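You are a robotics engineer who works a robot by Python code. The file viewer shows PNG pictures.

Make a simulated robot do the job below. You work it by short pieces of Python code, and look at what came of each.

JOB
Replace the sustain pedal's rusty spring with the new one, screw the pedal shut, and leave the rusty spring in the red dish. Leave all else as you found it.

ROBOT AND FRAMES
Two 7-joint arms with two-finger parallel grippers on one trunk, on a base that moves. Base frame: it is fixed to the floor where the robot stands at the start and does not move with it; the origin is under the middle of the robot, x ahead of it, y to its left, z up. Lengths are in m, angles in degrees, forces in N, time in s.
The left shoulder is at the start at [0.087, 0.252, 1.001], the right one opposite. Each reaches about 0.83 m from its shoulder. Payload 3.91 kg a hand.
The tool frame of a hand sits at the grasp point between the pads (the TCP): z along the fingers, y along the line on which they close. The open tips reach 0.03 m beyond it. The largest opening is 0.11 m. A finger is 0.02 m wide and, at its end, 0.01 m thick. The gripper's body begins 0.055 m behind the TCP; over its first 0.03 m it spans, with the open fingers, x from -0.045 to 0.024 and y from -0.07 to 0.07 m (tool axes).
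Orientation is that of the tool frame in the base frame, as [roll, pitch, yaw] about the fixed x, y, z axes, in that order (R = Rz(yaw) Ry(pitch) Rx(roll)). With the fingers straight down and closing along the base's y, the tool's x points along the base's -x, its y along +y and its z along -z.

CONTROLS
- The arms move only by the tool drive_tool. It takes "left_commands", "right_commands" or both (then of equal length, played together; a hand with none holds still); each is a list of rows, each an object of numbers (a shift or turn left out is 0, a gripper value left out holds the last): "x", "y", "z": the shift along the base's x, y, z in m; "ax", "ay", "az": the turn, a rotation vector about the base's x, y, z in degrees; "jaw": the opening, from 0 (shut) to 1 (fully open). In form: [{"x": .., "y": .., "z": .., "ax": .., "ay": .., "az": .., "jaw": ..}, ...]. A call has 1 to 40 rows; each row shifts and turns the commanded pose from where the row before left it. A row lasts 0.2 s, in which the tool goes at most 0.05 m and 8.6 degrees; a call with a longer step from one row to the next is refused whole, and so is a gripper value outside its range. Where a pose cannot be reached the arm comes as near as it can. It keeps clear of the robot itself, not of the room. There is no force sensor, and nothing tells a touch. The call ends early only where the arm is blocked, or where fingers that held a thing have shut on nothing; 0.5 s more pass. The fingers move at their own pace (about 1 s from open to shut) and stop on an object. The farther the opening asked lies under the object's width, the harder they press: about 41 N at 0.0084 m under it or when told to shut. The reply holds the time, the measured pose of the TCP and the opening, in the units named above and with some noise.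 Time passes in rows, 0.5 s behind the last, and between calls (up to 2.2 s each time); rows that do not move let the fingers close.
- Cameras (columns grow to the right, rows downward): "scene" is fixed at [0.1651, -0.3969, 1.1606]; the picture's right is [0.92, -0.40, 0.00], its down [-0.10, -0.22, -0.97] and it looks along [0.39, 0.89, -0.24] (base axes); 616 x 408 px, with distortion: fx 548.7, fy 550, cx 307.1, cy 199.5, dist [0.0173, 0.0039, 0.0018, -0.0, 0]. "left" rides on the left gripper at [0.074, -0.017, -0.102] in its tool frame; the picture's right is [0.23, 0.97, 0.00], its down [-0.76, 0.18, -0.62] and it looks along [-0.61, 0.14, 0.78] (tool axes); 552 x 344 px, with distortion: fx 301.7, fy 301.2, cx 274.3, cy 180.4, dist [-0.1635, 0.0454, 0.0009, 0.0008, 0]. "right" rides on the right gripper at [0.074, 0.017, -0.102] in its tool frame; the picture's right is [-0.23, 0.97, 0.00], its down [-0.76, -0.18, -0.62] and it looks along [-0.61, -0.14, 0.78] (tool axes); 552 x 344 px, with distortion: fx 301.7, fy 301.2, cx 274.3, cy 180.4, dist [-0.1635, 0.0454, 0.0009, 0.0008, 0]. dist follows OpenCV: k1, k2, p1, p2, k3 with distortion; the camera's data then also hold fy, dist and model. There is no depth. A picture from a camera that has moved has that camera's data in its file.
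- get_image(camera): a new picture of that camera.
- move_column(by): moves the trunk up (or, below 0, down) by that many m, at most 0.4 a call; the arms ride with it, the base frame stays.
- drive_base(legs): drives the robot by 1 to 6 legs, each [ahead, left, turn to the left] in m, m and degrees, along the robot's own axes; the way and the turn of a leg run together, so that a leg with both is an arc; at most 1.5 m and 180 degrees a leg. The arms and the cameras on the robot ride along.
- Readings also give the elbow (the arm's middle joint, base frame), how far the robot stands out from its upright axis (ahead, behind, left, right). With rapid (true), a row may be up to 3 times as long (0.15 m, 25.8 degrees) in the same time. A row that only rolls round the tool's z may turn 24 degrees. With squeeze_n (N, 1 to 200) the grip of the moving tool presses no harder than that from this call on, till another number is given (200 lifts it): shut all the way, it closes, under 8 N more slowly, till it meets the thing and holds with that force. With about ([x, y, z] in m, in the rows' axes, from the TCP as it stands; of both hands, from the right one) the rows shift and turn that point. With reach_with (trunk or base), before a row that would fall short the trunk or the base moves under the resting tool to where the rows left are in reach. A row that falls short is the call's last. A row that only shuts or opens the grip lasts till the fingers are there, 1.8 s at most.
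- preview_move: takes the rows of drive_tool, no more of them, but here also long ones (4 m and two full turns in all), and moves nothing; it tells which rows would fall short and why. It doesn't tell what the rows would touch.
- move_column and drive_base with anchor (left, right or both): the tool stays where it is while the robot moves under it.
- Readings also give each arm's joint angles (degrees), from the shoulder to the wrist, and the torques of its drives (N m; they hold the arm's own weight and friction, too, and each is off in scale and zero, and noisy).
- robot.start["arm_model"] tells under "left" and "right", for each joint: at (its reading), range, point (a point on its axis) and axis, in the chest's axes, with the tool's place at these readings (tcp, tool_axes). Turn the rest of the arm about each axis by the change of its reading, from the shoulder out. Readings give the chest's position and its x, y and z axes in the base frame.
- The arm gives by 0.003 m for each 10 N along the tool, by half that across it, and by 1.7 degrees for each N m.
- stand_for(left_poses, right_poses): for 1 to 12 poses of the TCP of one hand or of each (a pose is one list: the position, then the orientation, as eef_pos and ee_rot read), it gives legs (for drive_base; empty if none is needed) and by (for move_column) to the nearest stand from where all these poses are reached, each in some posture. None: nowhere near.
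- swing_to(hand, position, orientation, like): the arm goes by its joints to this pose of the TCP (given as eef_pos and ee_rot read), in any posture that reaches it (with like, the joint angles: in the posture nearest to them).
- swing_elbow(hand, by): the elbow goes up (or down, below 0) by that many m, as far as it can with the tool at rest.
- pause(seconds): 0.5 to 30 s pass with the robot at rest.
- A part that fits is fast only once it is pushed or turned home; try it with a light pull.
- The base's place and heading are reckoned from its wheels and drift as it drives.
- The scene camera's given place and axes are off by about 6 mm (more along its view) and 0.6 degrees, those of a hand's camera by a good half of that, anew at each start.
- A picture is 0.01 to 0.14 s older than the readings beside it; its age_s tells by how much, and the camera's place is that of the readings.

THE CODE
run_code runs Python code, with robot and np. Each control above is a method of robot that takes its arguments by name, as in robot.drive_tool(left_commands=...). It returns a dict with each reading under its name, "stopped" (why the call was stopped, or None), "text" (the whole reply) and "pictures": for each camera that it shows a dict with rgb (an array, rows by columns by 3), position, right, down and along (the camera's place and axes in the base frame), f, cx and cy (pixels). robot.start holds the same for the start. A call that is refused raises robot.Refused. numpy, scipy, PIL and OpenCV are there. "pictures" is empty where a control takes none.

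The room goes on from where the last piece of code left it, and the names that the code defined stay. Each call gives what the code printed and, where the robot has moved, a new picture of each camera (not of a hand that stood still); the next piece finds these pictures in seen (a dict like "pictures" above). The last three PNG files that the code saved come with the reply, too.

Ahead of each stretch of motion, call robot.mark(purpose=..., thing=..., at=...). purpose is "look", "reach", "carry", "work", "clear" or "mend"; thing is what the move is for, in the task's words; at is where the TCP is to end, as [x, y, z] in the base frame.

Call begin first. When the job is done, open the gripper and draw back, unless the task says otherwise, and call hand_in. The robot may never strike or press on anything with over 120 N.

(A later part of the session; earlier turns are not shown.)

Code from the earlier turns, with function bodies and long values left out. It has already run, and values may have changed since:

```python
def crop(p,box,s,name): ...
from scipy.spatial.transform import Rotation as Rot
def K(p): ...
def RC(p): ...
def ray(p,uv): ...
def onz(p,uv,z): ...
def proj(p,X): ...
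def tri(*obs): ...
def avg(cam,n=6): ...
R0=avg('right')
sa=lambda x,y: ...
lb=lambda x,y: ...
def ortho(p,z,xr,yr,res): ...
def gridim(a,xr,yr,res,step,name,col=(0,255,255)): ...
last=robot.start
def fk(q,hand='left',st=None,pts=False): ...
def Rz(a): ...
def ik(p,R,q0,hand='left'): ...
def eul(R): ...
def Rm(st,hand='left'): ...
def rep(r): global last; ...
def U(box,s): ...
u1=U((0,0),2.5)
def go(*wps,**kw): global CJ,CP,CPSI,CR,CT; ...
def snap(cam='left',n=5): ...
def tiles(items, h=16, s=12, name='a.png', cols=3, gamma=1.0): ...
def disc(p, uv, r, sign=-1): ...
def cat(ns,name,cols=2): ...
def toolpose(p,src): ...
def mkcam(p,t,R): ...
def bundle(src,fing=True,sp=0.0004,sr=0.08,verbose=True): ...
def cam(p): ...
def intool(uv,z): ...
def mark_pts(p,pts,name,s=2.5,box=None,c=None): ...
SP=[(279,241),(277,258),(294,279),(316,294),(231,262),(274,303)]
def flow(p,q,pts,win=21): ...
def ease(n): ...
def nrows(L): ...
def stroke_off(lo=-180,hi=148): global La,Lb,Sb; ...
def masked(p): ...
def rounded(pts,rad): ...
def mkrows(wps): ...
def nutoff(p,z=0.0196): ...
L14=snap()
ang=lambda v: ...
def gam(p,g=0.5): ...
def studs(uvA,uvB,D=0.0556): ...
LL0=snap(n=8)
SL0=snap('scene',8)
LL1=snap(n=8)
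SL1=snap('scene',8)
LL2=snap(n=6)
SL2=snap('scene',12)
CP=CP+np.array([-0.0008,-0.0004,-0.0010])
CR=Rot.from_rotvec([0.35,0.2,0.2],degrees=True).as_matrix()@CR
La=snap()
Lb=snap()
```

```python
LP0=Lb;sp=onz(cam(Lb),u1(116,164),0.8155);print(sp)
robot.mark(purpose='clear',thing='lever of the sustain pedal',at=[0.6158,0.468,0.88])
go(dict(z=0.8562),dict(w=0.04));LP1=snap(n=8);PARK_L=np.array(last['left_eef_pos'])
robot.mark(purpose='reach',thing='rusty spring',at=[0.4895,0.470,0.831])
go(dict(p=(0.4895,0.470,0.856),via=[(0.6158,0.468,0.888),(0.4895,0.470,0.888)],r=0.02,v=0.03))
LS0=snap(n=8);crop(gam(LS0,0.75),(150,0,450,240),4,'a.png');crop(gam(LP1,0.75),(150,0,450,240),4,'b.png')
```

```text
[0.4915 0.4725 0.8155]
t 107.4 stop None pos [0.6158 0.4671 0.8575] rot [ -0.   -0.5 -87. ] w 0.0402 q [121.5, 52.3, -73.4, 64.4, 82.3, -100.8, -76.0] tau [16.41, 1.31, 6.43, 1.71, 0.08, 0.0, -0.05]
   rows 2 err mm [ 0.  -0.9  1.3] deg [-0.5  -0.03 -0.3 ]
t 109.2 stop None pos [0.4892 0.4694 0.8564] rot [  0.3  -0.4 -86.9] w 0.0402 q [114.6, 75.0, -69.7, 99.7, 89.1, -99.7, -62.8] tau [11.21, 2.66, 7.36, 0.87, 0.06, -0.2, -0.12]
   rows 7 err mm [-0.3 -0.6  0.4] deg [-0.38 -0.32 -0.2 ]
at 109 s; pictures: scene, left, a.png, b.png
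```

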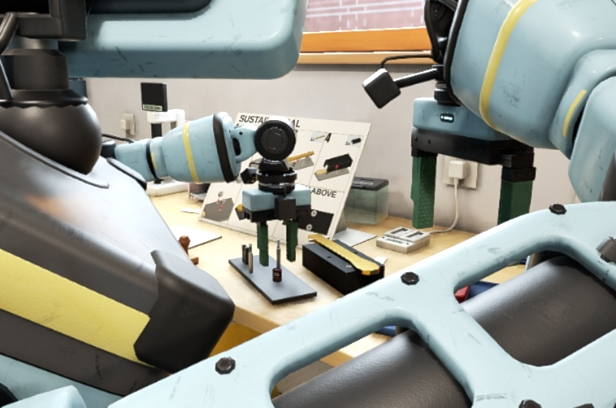

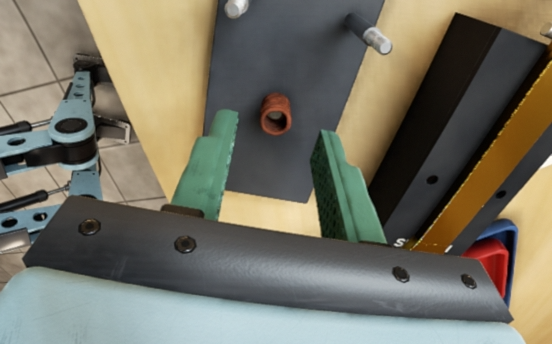

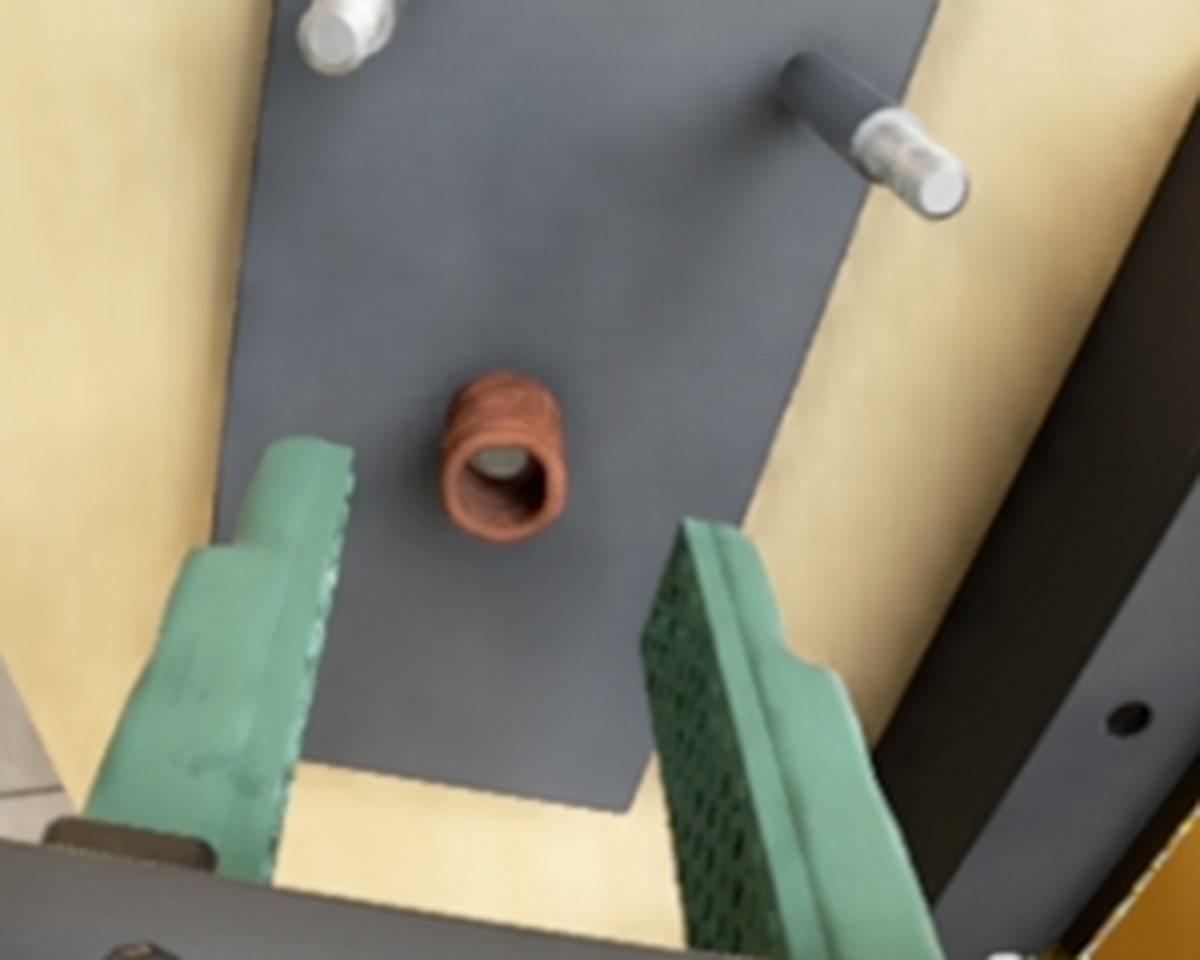

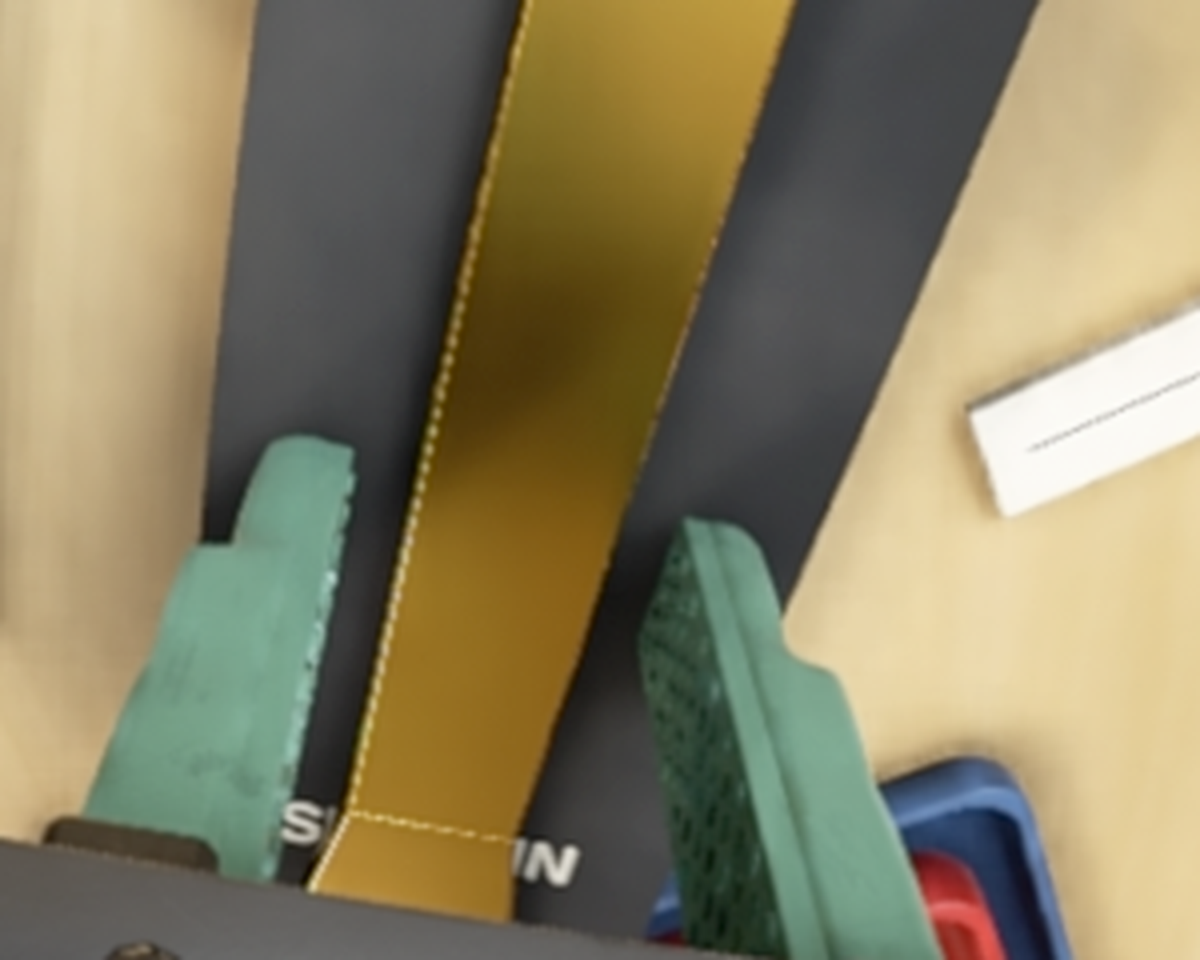

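```python
u4=U((150,0),4)
m,a=studs(u4(331,42),u4(941,192));print(m,a)
zs=m[2]+(0.8482-0.8155);o=intool(u4(503,484),zs);t,R=toolpose(LS0,'tcp');W=t+R@o;print(o,W,'rel studs',o-m)
CP=CP+np.array([-0.0002,-0.0005,0.0004]);CR=Rot.from_rotvec([-0.3,-0.2,-0.2],degrees=True).as_matrix()@CR
go(dict(p=(W[0],W[1],0.8305),v=0.012,w=0.032));LS1=snap()
go(dict(w=0),squeeze_n=15);LS2=snap()
robot.mark(purpose='carry',thing='rusty spring',at=[0.71,0.332,0.826])
go(dict(d=(0,0,0.004),n=2))
if last['left_eef_pos'][2]-CP[2]>-0.0022: go(dict(z=0.868,v=0.012))
LS3=snap(n=8);SS3=snap('scene',8);print(flow(SL2,SS3,SP[3:],11))
tiles([(p,(276,130)) for p in [LS1,LS2,LS3]],h=56,s=4,name='a.png');crop(gam(SS3,.9),(215,200,335,315),8,'c.png')
```

```text
[ 0.0585 -0.0007  0.0073] -0.46741199386280435
[ 0.0042 -0.001   0.04  ] [0.4882 0.4732 0.8164] rel studs [-0.0543 -0.0003  0.0327]
t 110.3 stop None pos [0.4895 0.4732 0.8303] rot [ -0.4  -0.2 -86.6] w 0.0324 q [111.7, 75.3, -70.6, 99.3, 87.8, -96.6, -63.2] tau [10.95, 4.33, 7.36, 0.99, -0.09, 0.02, -0.05]
   rows 3 err mm [ 1.3 -0.  -0.2] deg [-0.22  0.39  0.1 ]
t 112.0 stop None pos [0.4897 0.4737 0.8302] rot [ -0.1   0.1 -86.5] w 0.0166 q [111.6, 75.4, -70.6, 99.5, 87.5, -96.6, -63.1] tau [10.8, 3.69, 7.05, 0.84, 0.02, -0.05, -0.08]
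   rows 1 err mm [ 1.5  0.5 -0.3] deg [0.09 0.11 0.2 ]
t 112.7 stop None pos [0.4883 0.4736 0.8349] rot [ -0.1   0.1 -86.5] w 0.0166 q [112.0, 75.4, -70.2, 99.7, 87.7, -97.2, -62.9] tau [11.19, 4.01, 7.27, 0.68, 0.07, -0.08, -0.2]
   rows 2 err mm [0.1 0.4 0.4] deg [0.09 0.11 0.2 ]
t 113.9 stop None pos [0.489  0.4721 0.8667] rot [ -0.1   0.1 -86.5] w 0.0166 q [114.7, 74.7, -67.8, 99.1, 89.0, -102.2, -62.8] tau [11.43, 2.6, 7.52, 0.42, -0.04, -0.09, -0.12]
   rows 4 err mm [ 0.8 -1.1 -1.3] deg [0.09 0.11 0.2 ]
[[0.04, 0.0], [-0.01, -0.02], [0.1, -0.21]]
at 114 s; pictures: scene, left, a.png, c.png
```

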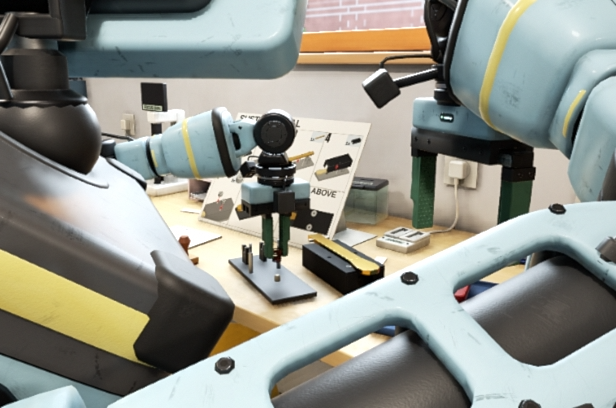

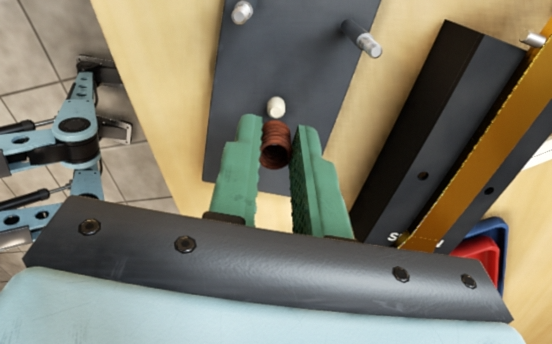

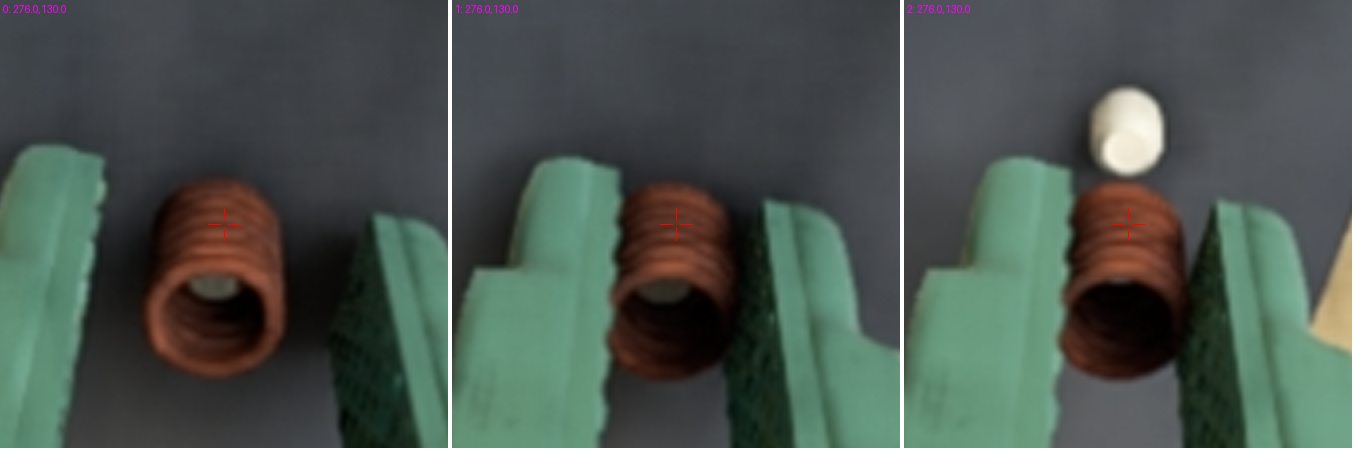

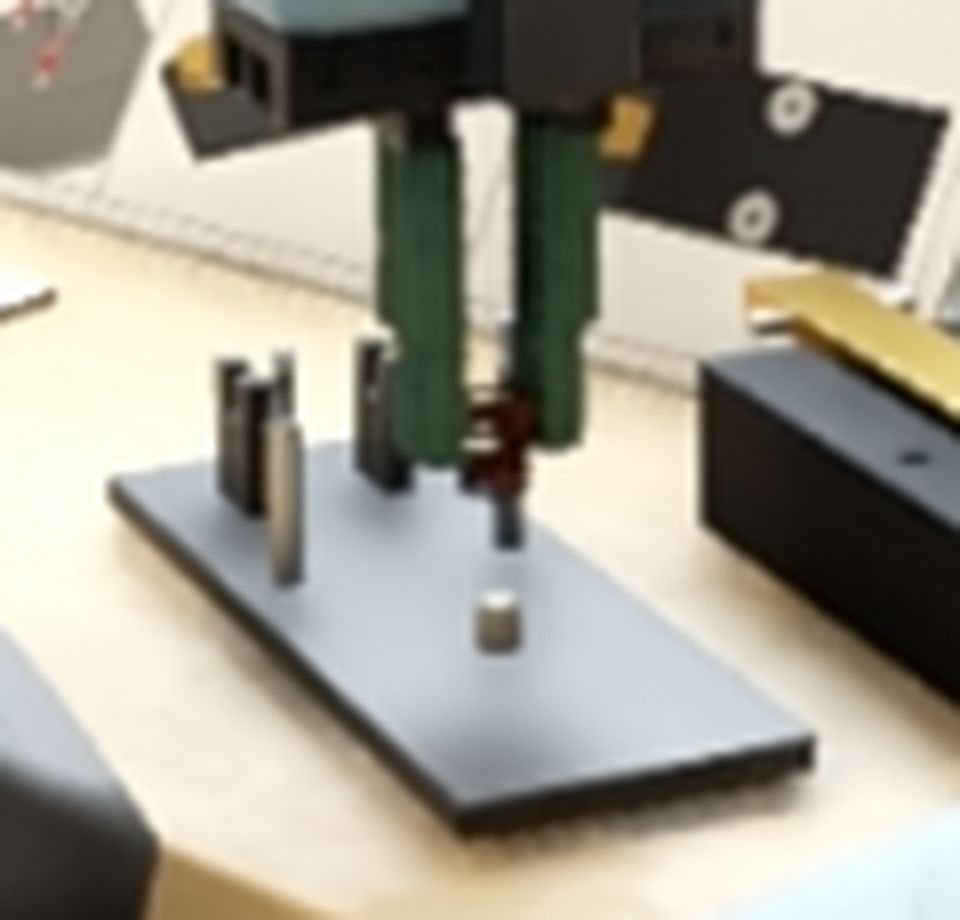

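```python
w=dict(p=(0.705,0.332,0.872),via=[(0.50,0.462,0.90),(0.69,0.342,0.90)],r=0.03,psi=-50,tilt=(0,-6,0),v=0.035)
pv=robot.preview_move(left_commands=mkrows([w])[0]);print(pv['text'])
if 'every row' in pv['text']:
    go(w);LD0=snap(n=8);crop(LD0,(0,0,552,344),2.5,'a.png')
```

```text
every row is in reach
t 116.4 stop None pos [0.704  0.3324 0.8727] rot [  4.5  -4.1 -50.3] w 0.0166 q [124.4, 31.0, -72.9, 50.5, 76.8, -96.1, -32.2] tau [20.49, 0.12, 5.62, 1.97, -0.09, 0.15, -0.14]
   rows 10 err mm [-1.   0.4  0.7] deg [-0.26 -0.08 -0.15]
at 116 s; pictures: scene, left, a.png
```

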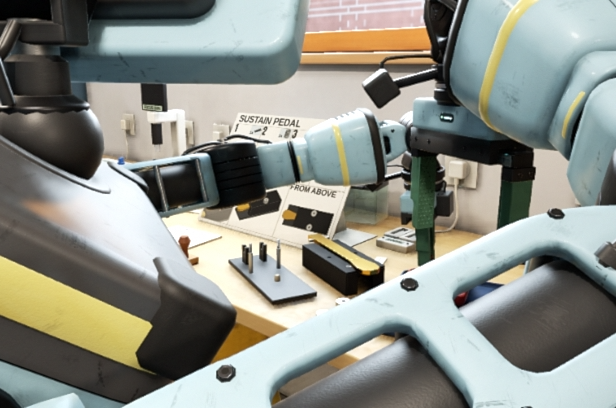

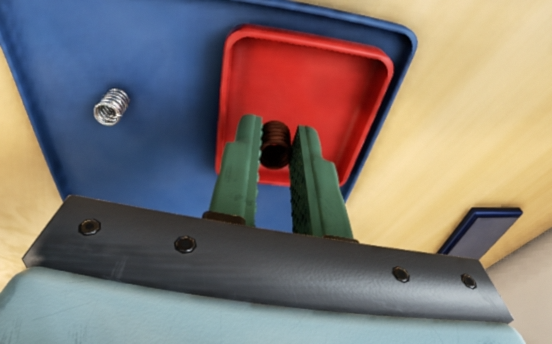

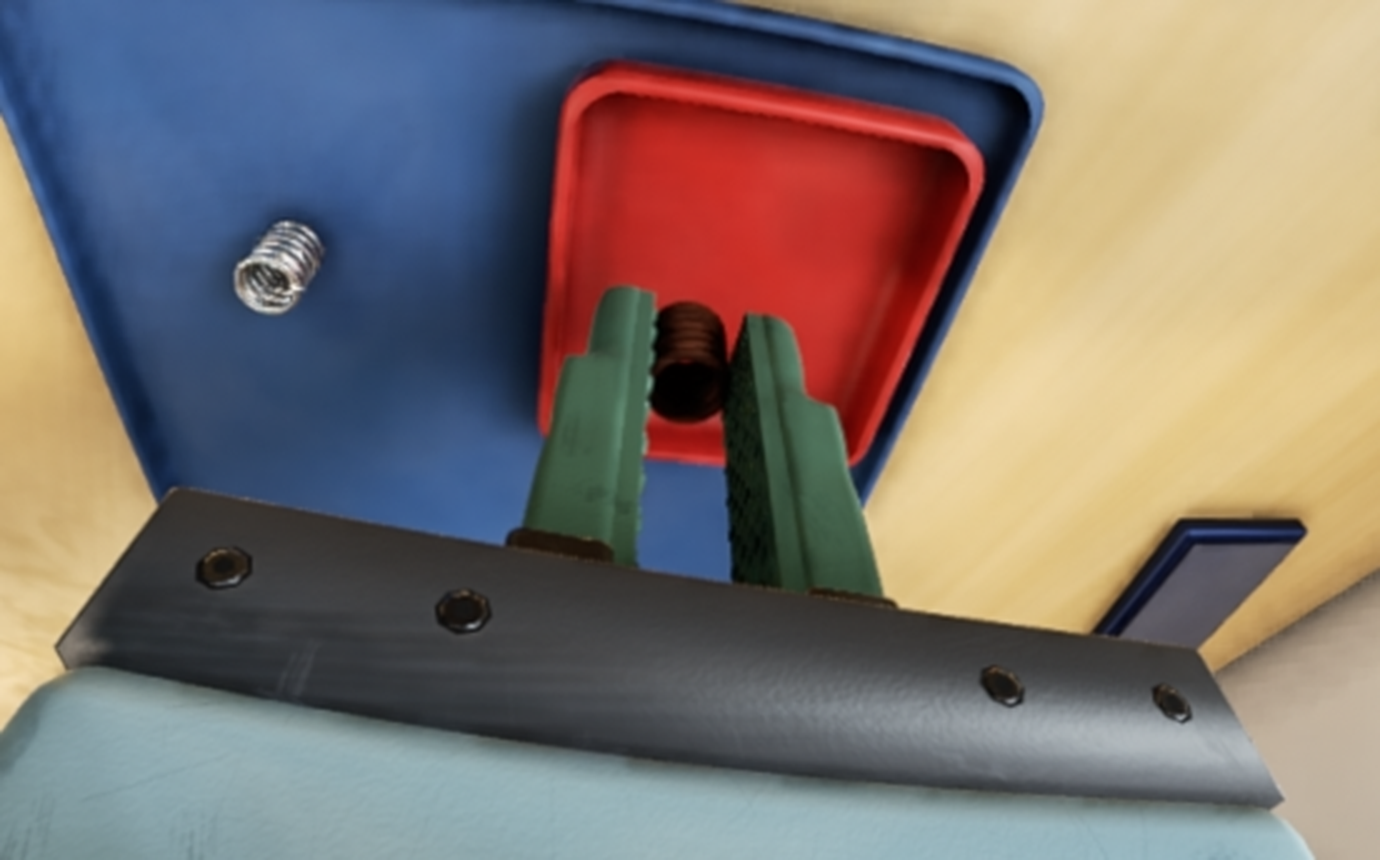

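```python
c=cam(LD0);rc=U((300,20),4)
print('spring top',tri((c,u1(266,284)),(cam(L14),u1(58,564))),tri((c,u1(266,284)),(R0,rc(742,407))))
print('rim corner',tri((c,u1(972,150)),(cam(LP0),u1(990,570))),tri((c,u1(580,88)),(R0,rc(968,402))))
for z in [0.80]:
    print([onz(c,u1(*q),z) for q in [(580,88),(972,150),(545,440),(855,465)]])
for tl in [-6,-3]:
    pv=robot.preview_move(left_commands=mkrows([dict(p=(0.722,0.328,0.826),tilt=(0,tl,0))])[0]);print(pv['text'])
```

```text
spring top (array([0.6463, 0.2467, 0.8031]), [0.0001, 0.0001]) (array([0.646 , 0.247 , 0.8034]), [0.0002, 0.0002])
rim corner (array([0.7298, 0.4029, 0.8034]), [0.0016, 0.0016]) (array([0.6643, 0.3378, 0.796 ]), [0.0005, 0.0005])
[array([0.6631, 0.339 , 0.8   ]), array([0.7299, 0.4028, 0.8   ]), array([0.7329, 0.2616, 0.8   ]), array([0.8044, 0.3292, 0.8   ])]
every row is in reach
every row is in reach
at 116 s; pictures: scene
```

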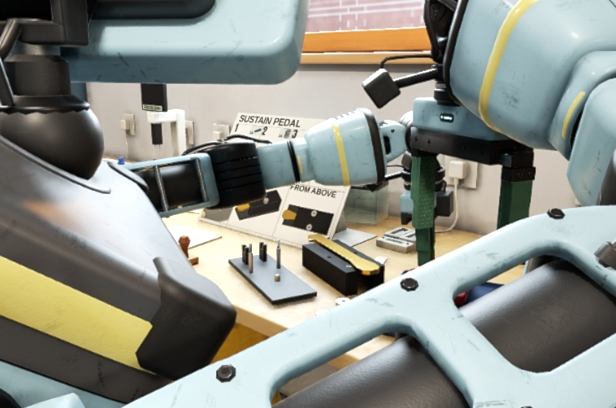

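```python
robot.mark(purpose='carry',thing='rusty spring',at=[0.721,0.332,0.825])
r=go(dict(p=(0.721,0.332,0.8255),via=[(0.721,0.332,0.85)],r=0.015,tilt=(0,-4,0),v=0.012))
for i in range(4):
    if r['left_eef_pos'][2]-CP[2]>0.0016: break
    r=go(dict(d=(0,0,-0.002)))
LD1=snap();crop(LD1,(0,0,552,344),2.5,'a.png')
```

```text
t 117.7 stop None pos [0.7207 0.3311 0.8272] rot [  3.3  -2.9 -50.2] w 0.0166 q [121.9, 25.1, -73.2, 38.4, 75.1, -92.3, -38.3] tau [19.26, 0.88, 3.69, 2.04, 0.01, -0.21, -0.07]
   rows 5 err mm [-0.3 -0.9  1.7] deg [-0.1  -0.39 -0.12]
at 118 s; pictures: scene, left, a.png
```

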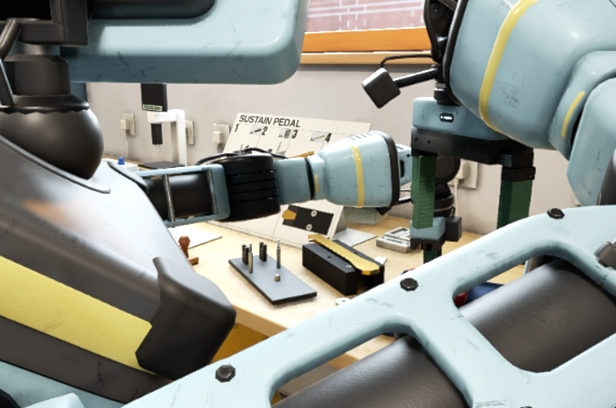

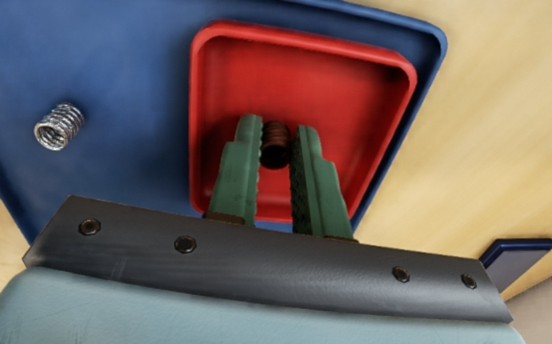

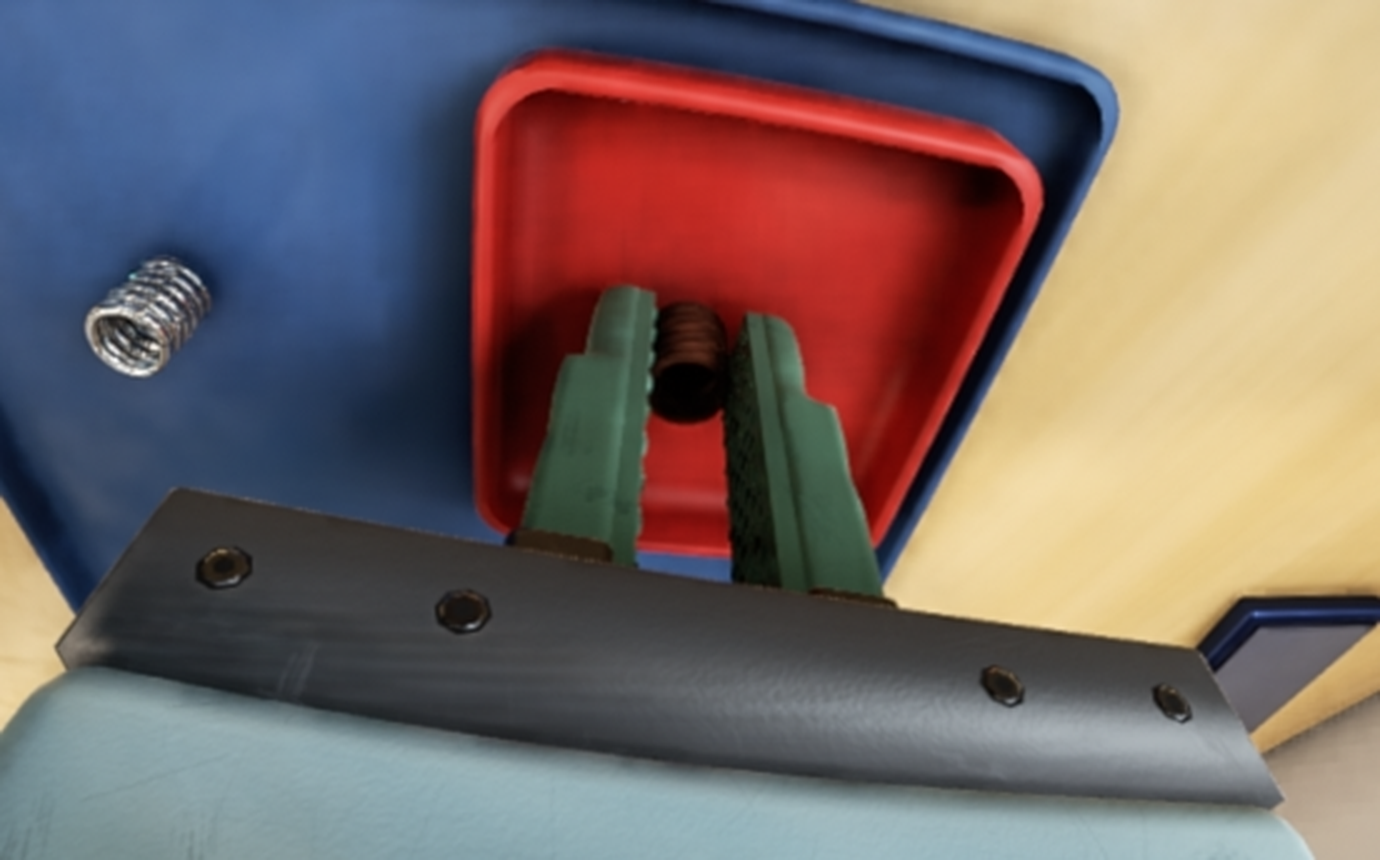

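```python
z0=last['left_eef_pos'][2]
for i in range(3):
    r=go(dict(d=(0,0,-0.0015)))
    if z0-r['left_eef_pos'][2]<0.0007: break
    z0=r['left_eef_pos'][2]
robot.mark(purpose='clear',thing='rusty spring',at=[0.718,0.332,0.86])
go(dict(w=0.034),squeeze_n=40);LD2=snap()
robot.mark(purpose='reach',thing='new spring',at=[0.6462,0.2468,0.821])
go(dict(p=(0.6462,0.2468,0.849),via=[(0.719,0.332,0.868),(0.6462,0.2468,0.868)],r=0.018,tilt=(0,0,0),psi=-80,v=0.025))
LN0=snap(n=8);crop(LN0,(0,0,552,344),2.5,'a.png');crop(LD2,(150,0,450,240),3,'b.png')
```

```text
t 118.1 stop None pos [0.7207 0.3311 0.8271] rot [  3.3  -2.9 -50.1] w 0.0166 q [121.8, 25.1, -73.2, 38.3, 75.1, -92.2, -38.3] tau [16.91, -0.1, 3.4, 1.73, 0.01, 0.0, -0.13]
   rows 1 err mm [-0.3 -0.9  3.1] deg [-0.1  -0.39 -0.02]
t 118.8 stop None pos [0.7216 0.3308 0.8231] rot [  3.   -2.6 -50.3] w 0.0337 q [121.7, 24.6, -73.4, 37.5, 75.0, -92.3, -38.6] tau [21.7, 0.96, 4.24, 2.56, -0.01, -0.03, -0.08]
   rows 1 err mm [ 0.6 -1.2 -0.9] deg [-0.07  0.03 -0.23]
t 120.7 stop None pos [0.6456 0.2465 0.8492] rot [  0.2  -0.2 -80.1] w 0.0337 q [121.2, 32.0, -74.2, 70.1, 81.6, -101.0, -43.4] tau [19.58, 0.53, 6.8, 1.0, 0.1, -0.02, -0.12]
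   rows 8 err mm [-0.6 -0.3  0.2] deg [-0.16 -0.23 -0.1 ]
at 121 s; pictures: scene, left, a.png, b.png
```

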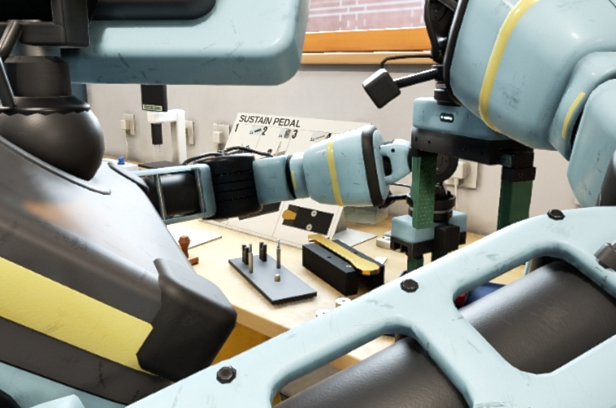

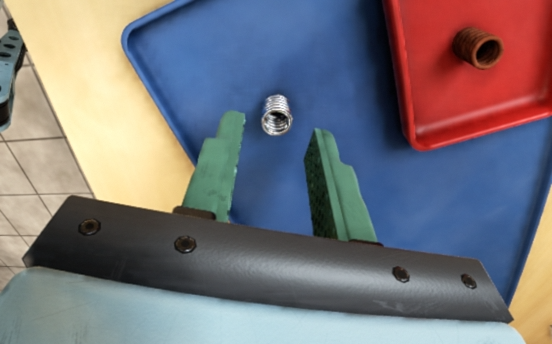

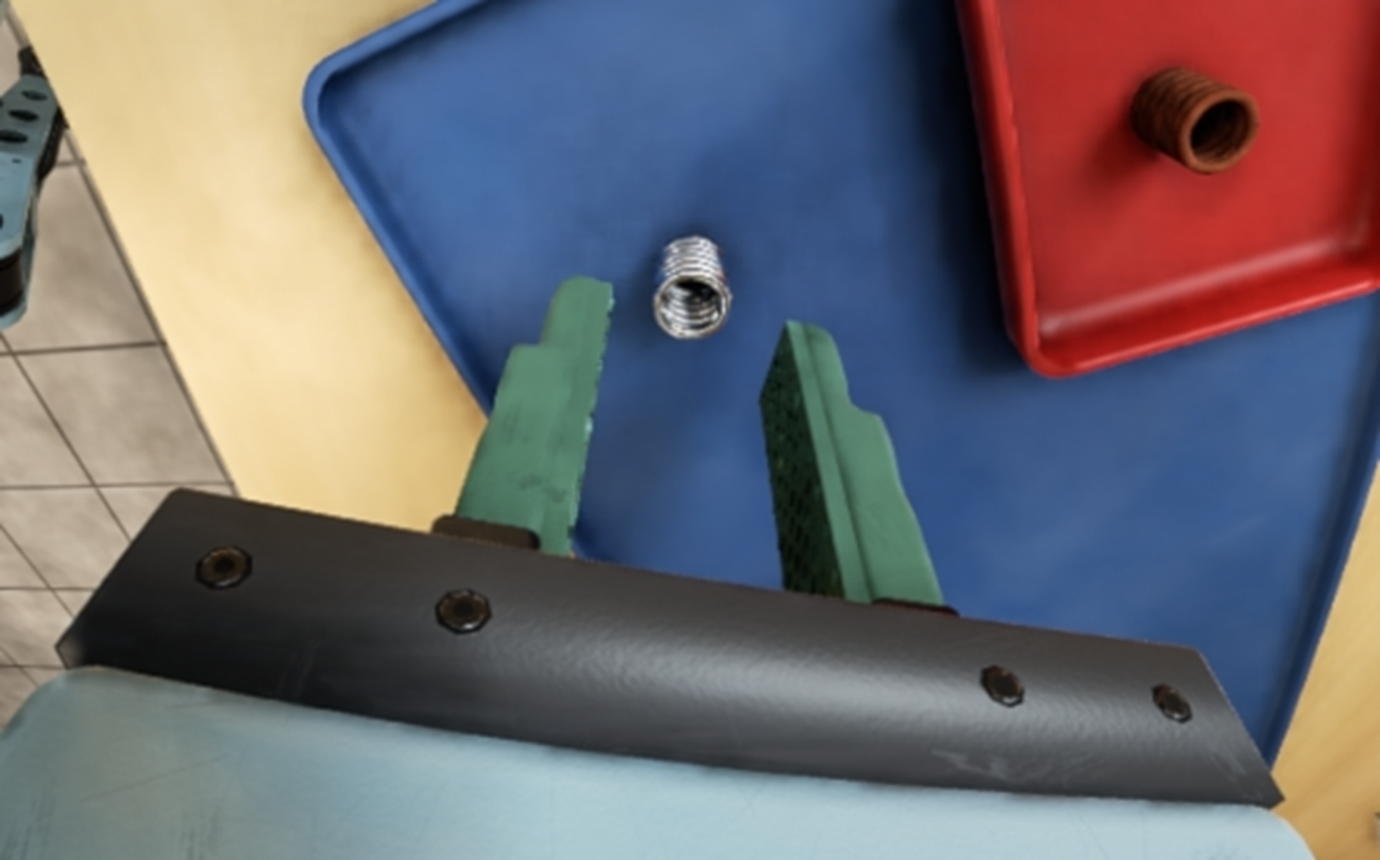

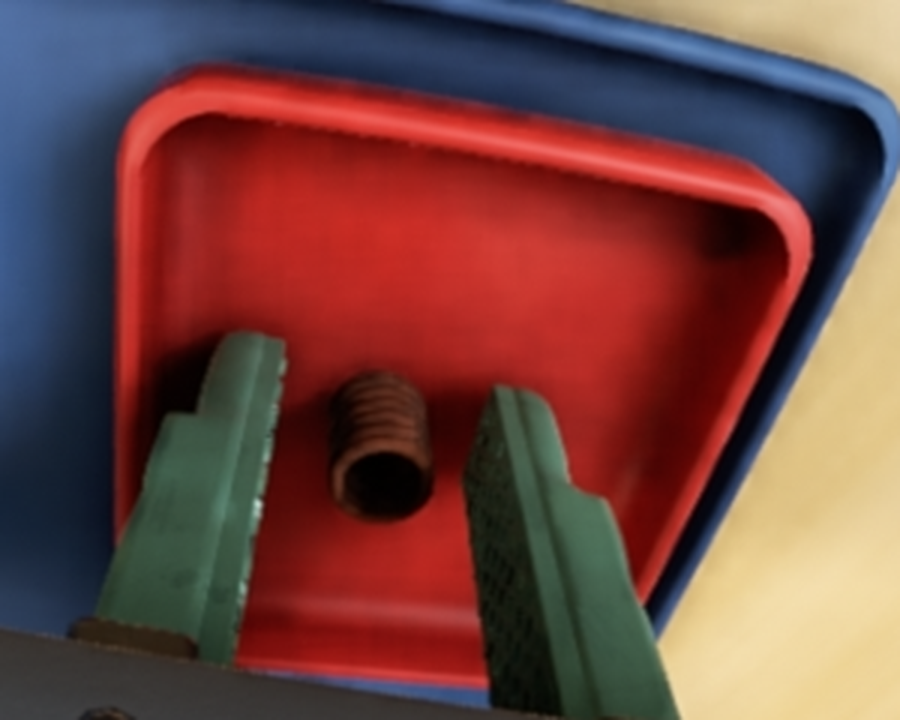

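```python
Xs,e=tri((cam(LN0),u1(692,307)),(cam(LD1),u1(127,341)),(cam(LD0),u1(266,284)));print(Xs,e)
W=onz(cam(LN0),u1(692,307),0.8075);print(W)
go(dict(p=(W[0]+0.0003,W[1]+0.0003,0.822),v=0.012));LN1=snap()
go(dict(w=0),squeeze_n=15);LN2=snap(n=8)
tiles([(p,(275,145)) for p in [LS2,LN1,LN2]],h=36,s=6,name='a.png',gamma=0.7)
```

```text
[0.646  0.2471 0.8038] [0.0001, 0.0002, 0.0001]
[0.6453 0.2488 0.8075]
t 121.7 stop None pos [0.6452 0.2472 0.822 ] rot [  0.1  -0.2 -80.1] w 0.0337 q [118.4, 32.6, -74.5, 70.6, 80.3, -98.5, -43.4] tau [19.62, 0.52, 6.34, 1.35, -0.01, -0.06, -0.05]
   rows 3 err mm [-0.4 -1.9  0. ] deg [-0.18 -0.13 -0.1 ]
t 123.6 stop None pos [0.646  0.2489 0.8229] rot [  0.1  -0.2 -80. ] w 0.0163 q [118.4, 32.5, -74.5, 70.6, 80.3, -98.6, -43.4] tau [19.5, 0.92, 6.84, 1.76, 0.03, -0.07, -0.12]
   rows 1 err mm [ 0.4 -0.2  0.9] deg [-0.18 -0.13  0.  ]
at 124 s; pictures: scene, left, a.png
```

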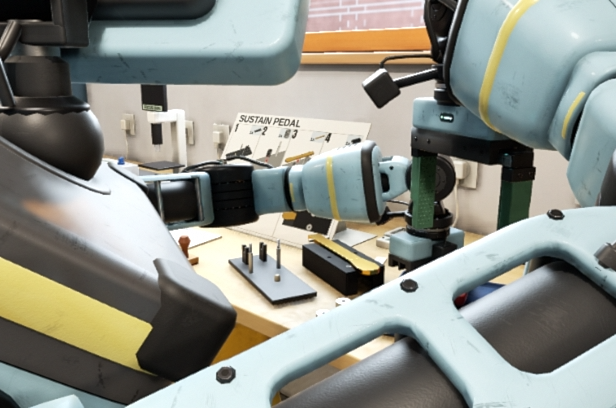

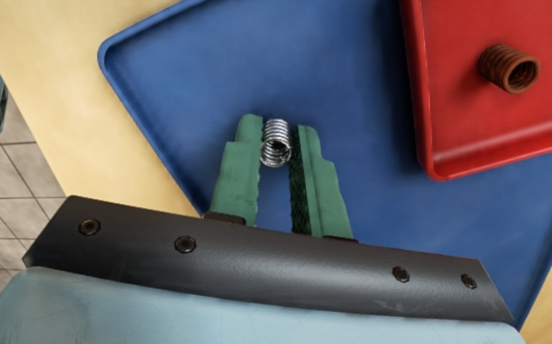

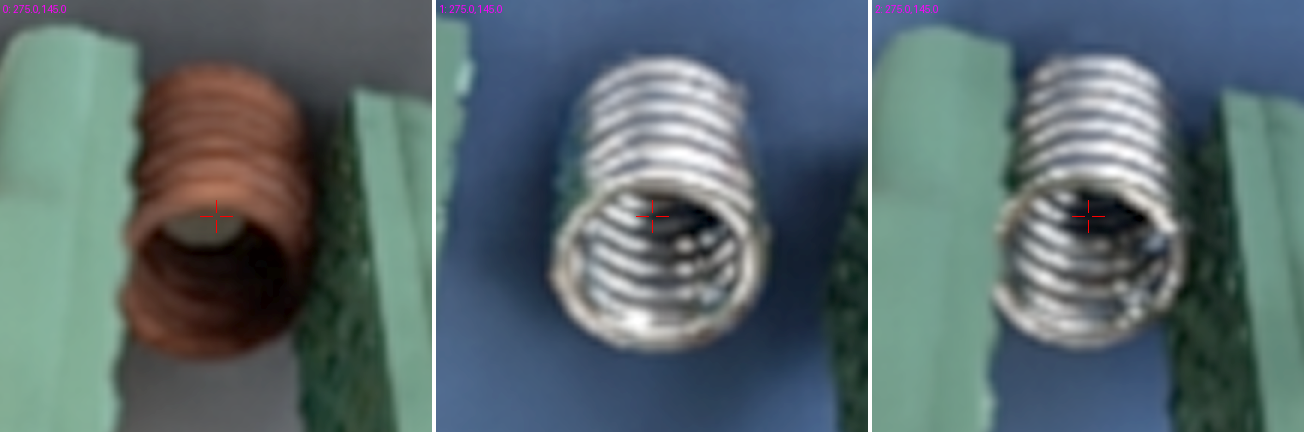

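```python
robot.mark(purpose='carry',thing='new spring',at=[0.489,0.473,0.831])
go(dict(p=(0.4888,0.4728,0.862),via=[(0.6456,0.249,0.895),(0.4888,0.4728,0.895)],r=0.035,psi=-86.7,v=0.038))
LN3=snap(n=8);SN3=snap('scene',8)
tiles([(p,(276,130)) for p in [LS3,LN3]],h=44,s=7,name='a.png',gamma=0.8,cols=2)
print(flow(LS3,LN3,[(276,108),(239,16),(375,51),(423,175)]))
```

```text
t 126.2 stop None pos [0.4889 0.4728 0.8621] rot [ -0.3   0.1 -86.6] w 0.0163 q [115.2, 74.9, -68.5, 99.3, 89.1, -101.8, -62.9] tau [11.05, 3.04, 7.07, 0.26, -0.06, -0.17, -0.04]
   rows 11 err mm [0.1 0.  0.1] deg [0.08 0.31 0.1 ]
[[-0.1, 3.83], [-2.91, 1.97], [3.51, 3.16], [3.84, 5.23]]
at 126 s; pictures: scene, left, a.png
```

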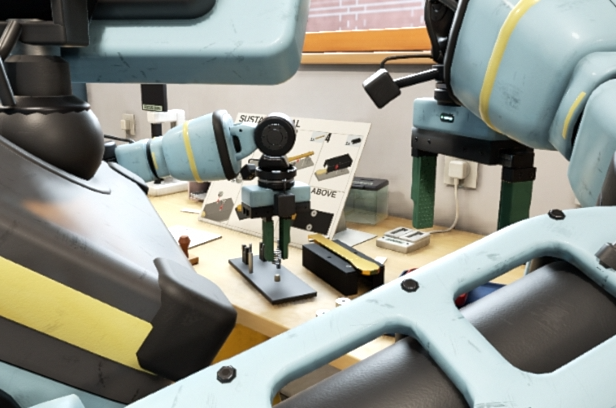

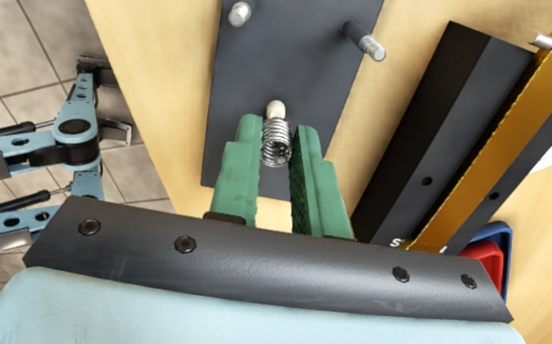

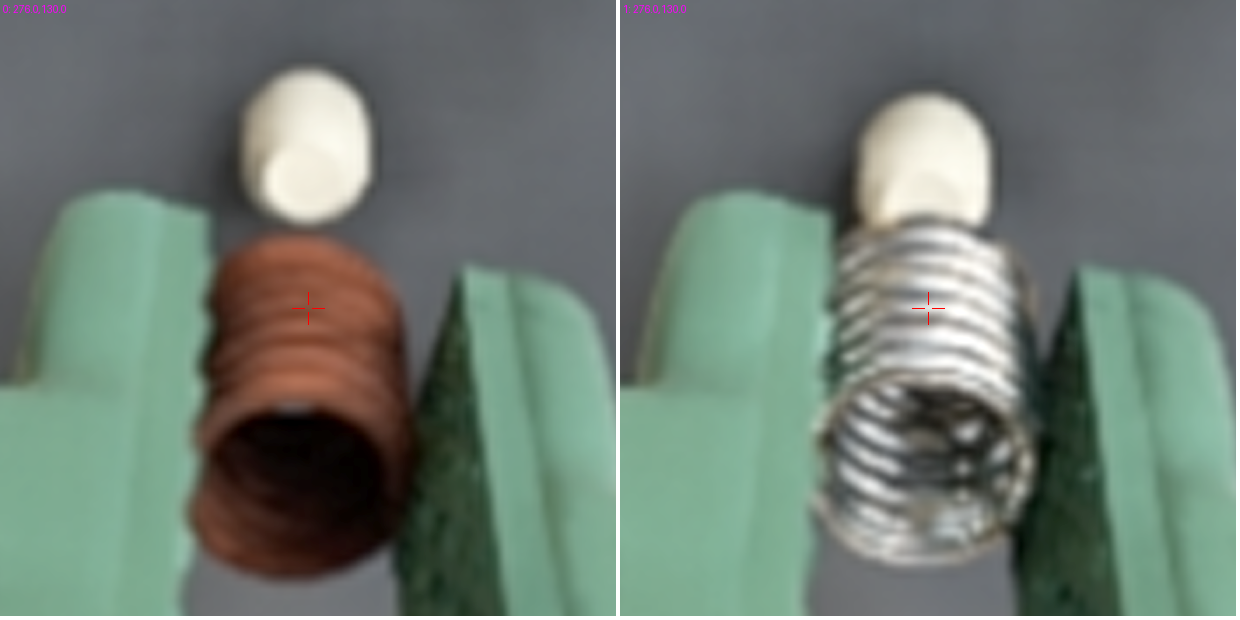

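```python
pg=intool((275.2,115.8),0.0594);print(pg,intool((275.3,112.0),0.064),intool((275.4,153.1),0.0155),intool((274.9,154.3),0.0147))
s_=intool((275.4,153.1),0.0155);t,R=toolpose(LN3,'tcp');s_[2]=0.04
d=R@(pg-s_);print(d)
robot.mark(purpose='work',thing='new spring',at=[0.489,0.473,0.831])
tgt=np.array(last['left_eef_pos'])+d
r=go(dict(p=(tgt[0],tgt[1],0.846),v=0.009),dict(z=0.838,n=3))
LN4=snap()
if r['left_eef_pos'][2]-CP[2]<0.002: r=go(dict(z=0.8295,n=3))
LN5=snap();SN5=snap('scene',8)
tiles([(p,(275,145)) for p in [LS2,LN4,LN5]],h=36,s=6,name='a.png',gamma=0.7);crop(gam(SN5,.9),(215,200,335,315),8,'c.png')
```

```text
[-0.0024  0.0005  0.0594] [-0.002   0.0005  0.064 ] [-0.0004  0.0001  0.0155] [-0.0006 -0.0001  0.0147]
[ 0.0005 -0.0019 -0.0194]
t 127.8 stop None pos [0.4896 0.4715 0.8384] rot [  0.2   0.  -86.5] w 0.0163 q [112.3, 75.4, -69.3, 99.9, 88.0, -98.1, -62.8] tau [11.33, 3.62, 7.45, 0.73, 0.02, -0.07, -0.13]
   rows 5 err mm [0.2 0.6 0.4] deg [ 0.01 -0.2   0.2 ]
t 128.7 stop None pos [0.4892 0.4711 0.8301] rot [  0.1   0.  -86.6] w 0.0163 q [111.4, 75.3, -69.6, 99.9, 87.6, -96.9, -62.8] tau [11.11, 3.32, 7.42, 0.59, -0.07, 0.01, -0.07]
   rows 3 err mm [-0.2  0.2  0.6] deg [ 0.01 -0.1   0.1 ]
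at 129 s; pictures: scene, left, a.png, c.png
```

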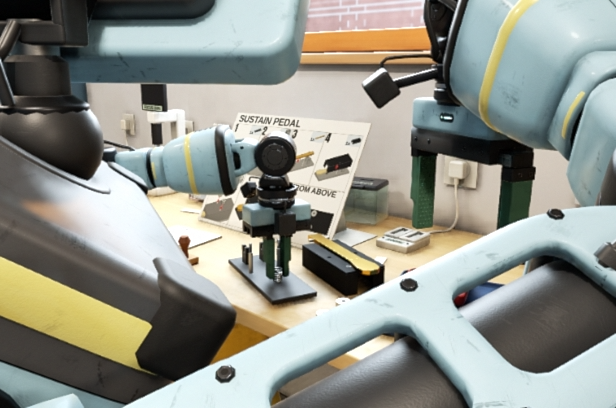

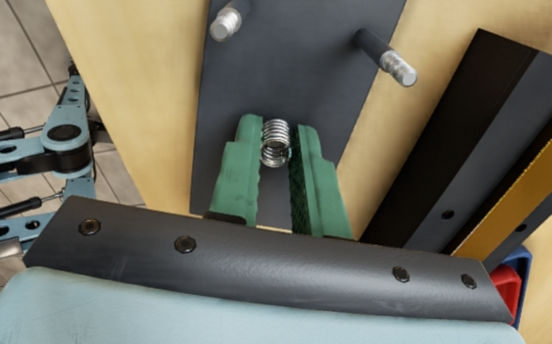

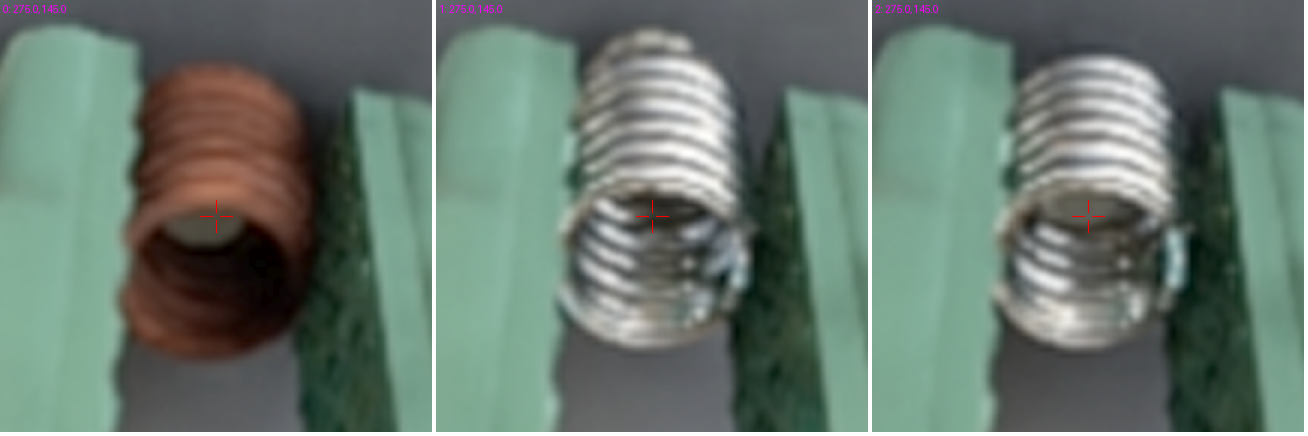

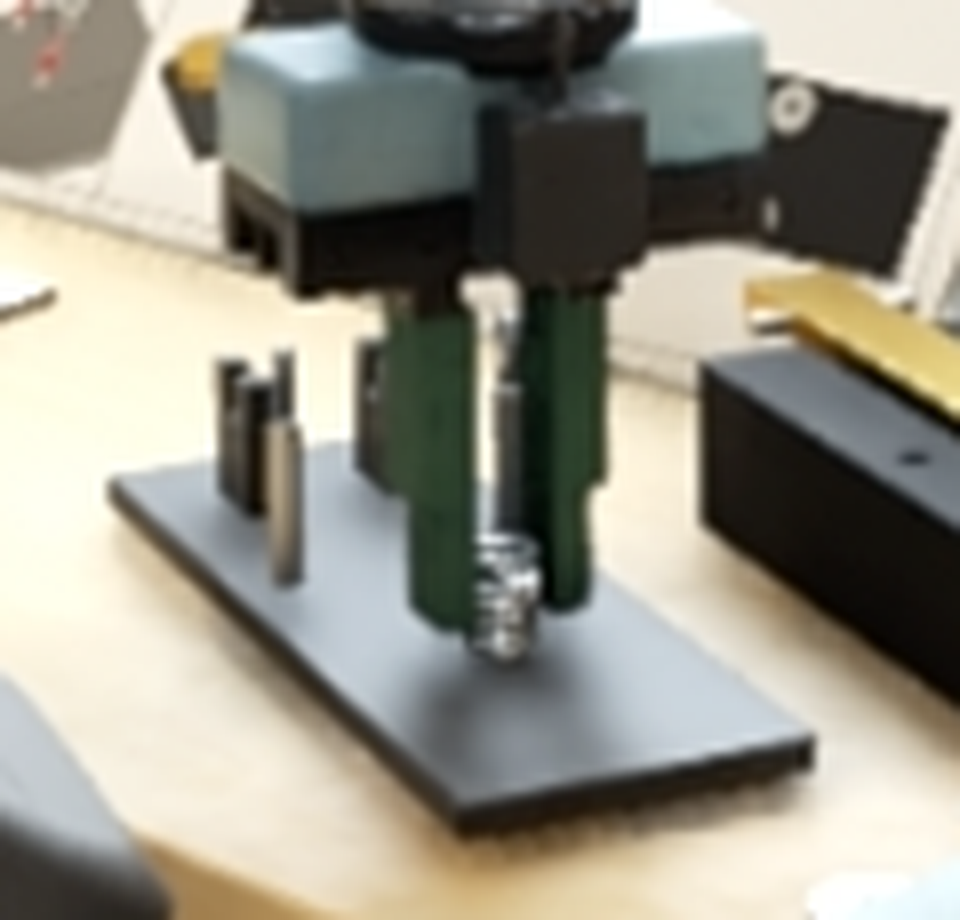

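```python
r=go(dict(z=0.8275,n=2));LN6=snap()
robot.mark(purpose='clear',thing='new spring',at=[0.489,0.472,0.86])
go(dict(z=r['left_eef_pos'][2]-0.0003),dict(w=0.04),dict(z=0.856,v=0.018),squeeze_n=40)
LN7=snap(n=8);SN7=snap('scene',8);print(flow(SL2,SN7,SP[3:],11))
tiles([(LN6,(275,145)),(LS0,(275,118)),(LN7,(275,118))],h=36,s=6,name='a.png',gamma=0.7);tiles([(SL2,(277,275)),(SN7,(277,275))],h=20,s=12,name='c.png',cols=2)
```

```text
t 129.3 stop None pos [0.4891 0.471  0.83  ] rot [  0.2   0.  -86.5] w 0.0163 q [111.3, 75.4, -69.6, 100.0, 87.5, -96.8, -62.7] tau [8.73, 3.59, 5.88, 1.07, -0.05, 0.19, -0.09]
   rows 2 err mm [-0.3  0.1  2.5] deg [ 0.01 -0.2   0.2 ]
t 130.8 stop None pos [0.49   0.4711 0.8583] rot [  0.2   0.  -86.5] w 0.04 q [116.5, 75.2, -70.9, 99.6, 89.3, -100.2, -62.5] tau [11.3, 1.94, 6.26, 0.28, -0.01, 0.05, -0.12]
   rows 4 err mm [0.6 0.2 2.3] deg [ 0.01 -0.2   0.2 ]
[[0.04, -0.02], [-0.02, -0.04], [0.01, 0.18]]
at 131 s; pictures: scene, left, a.png, c.png
```

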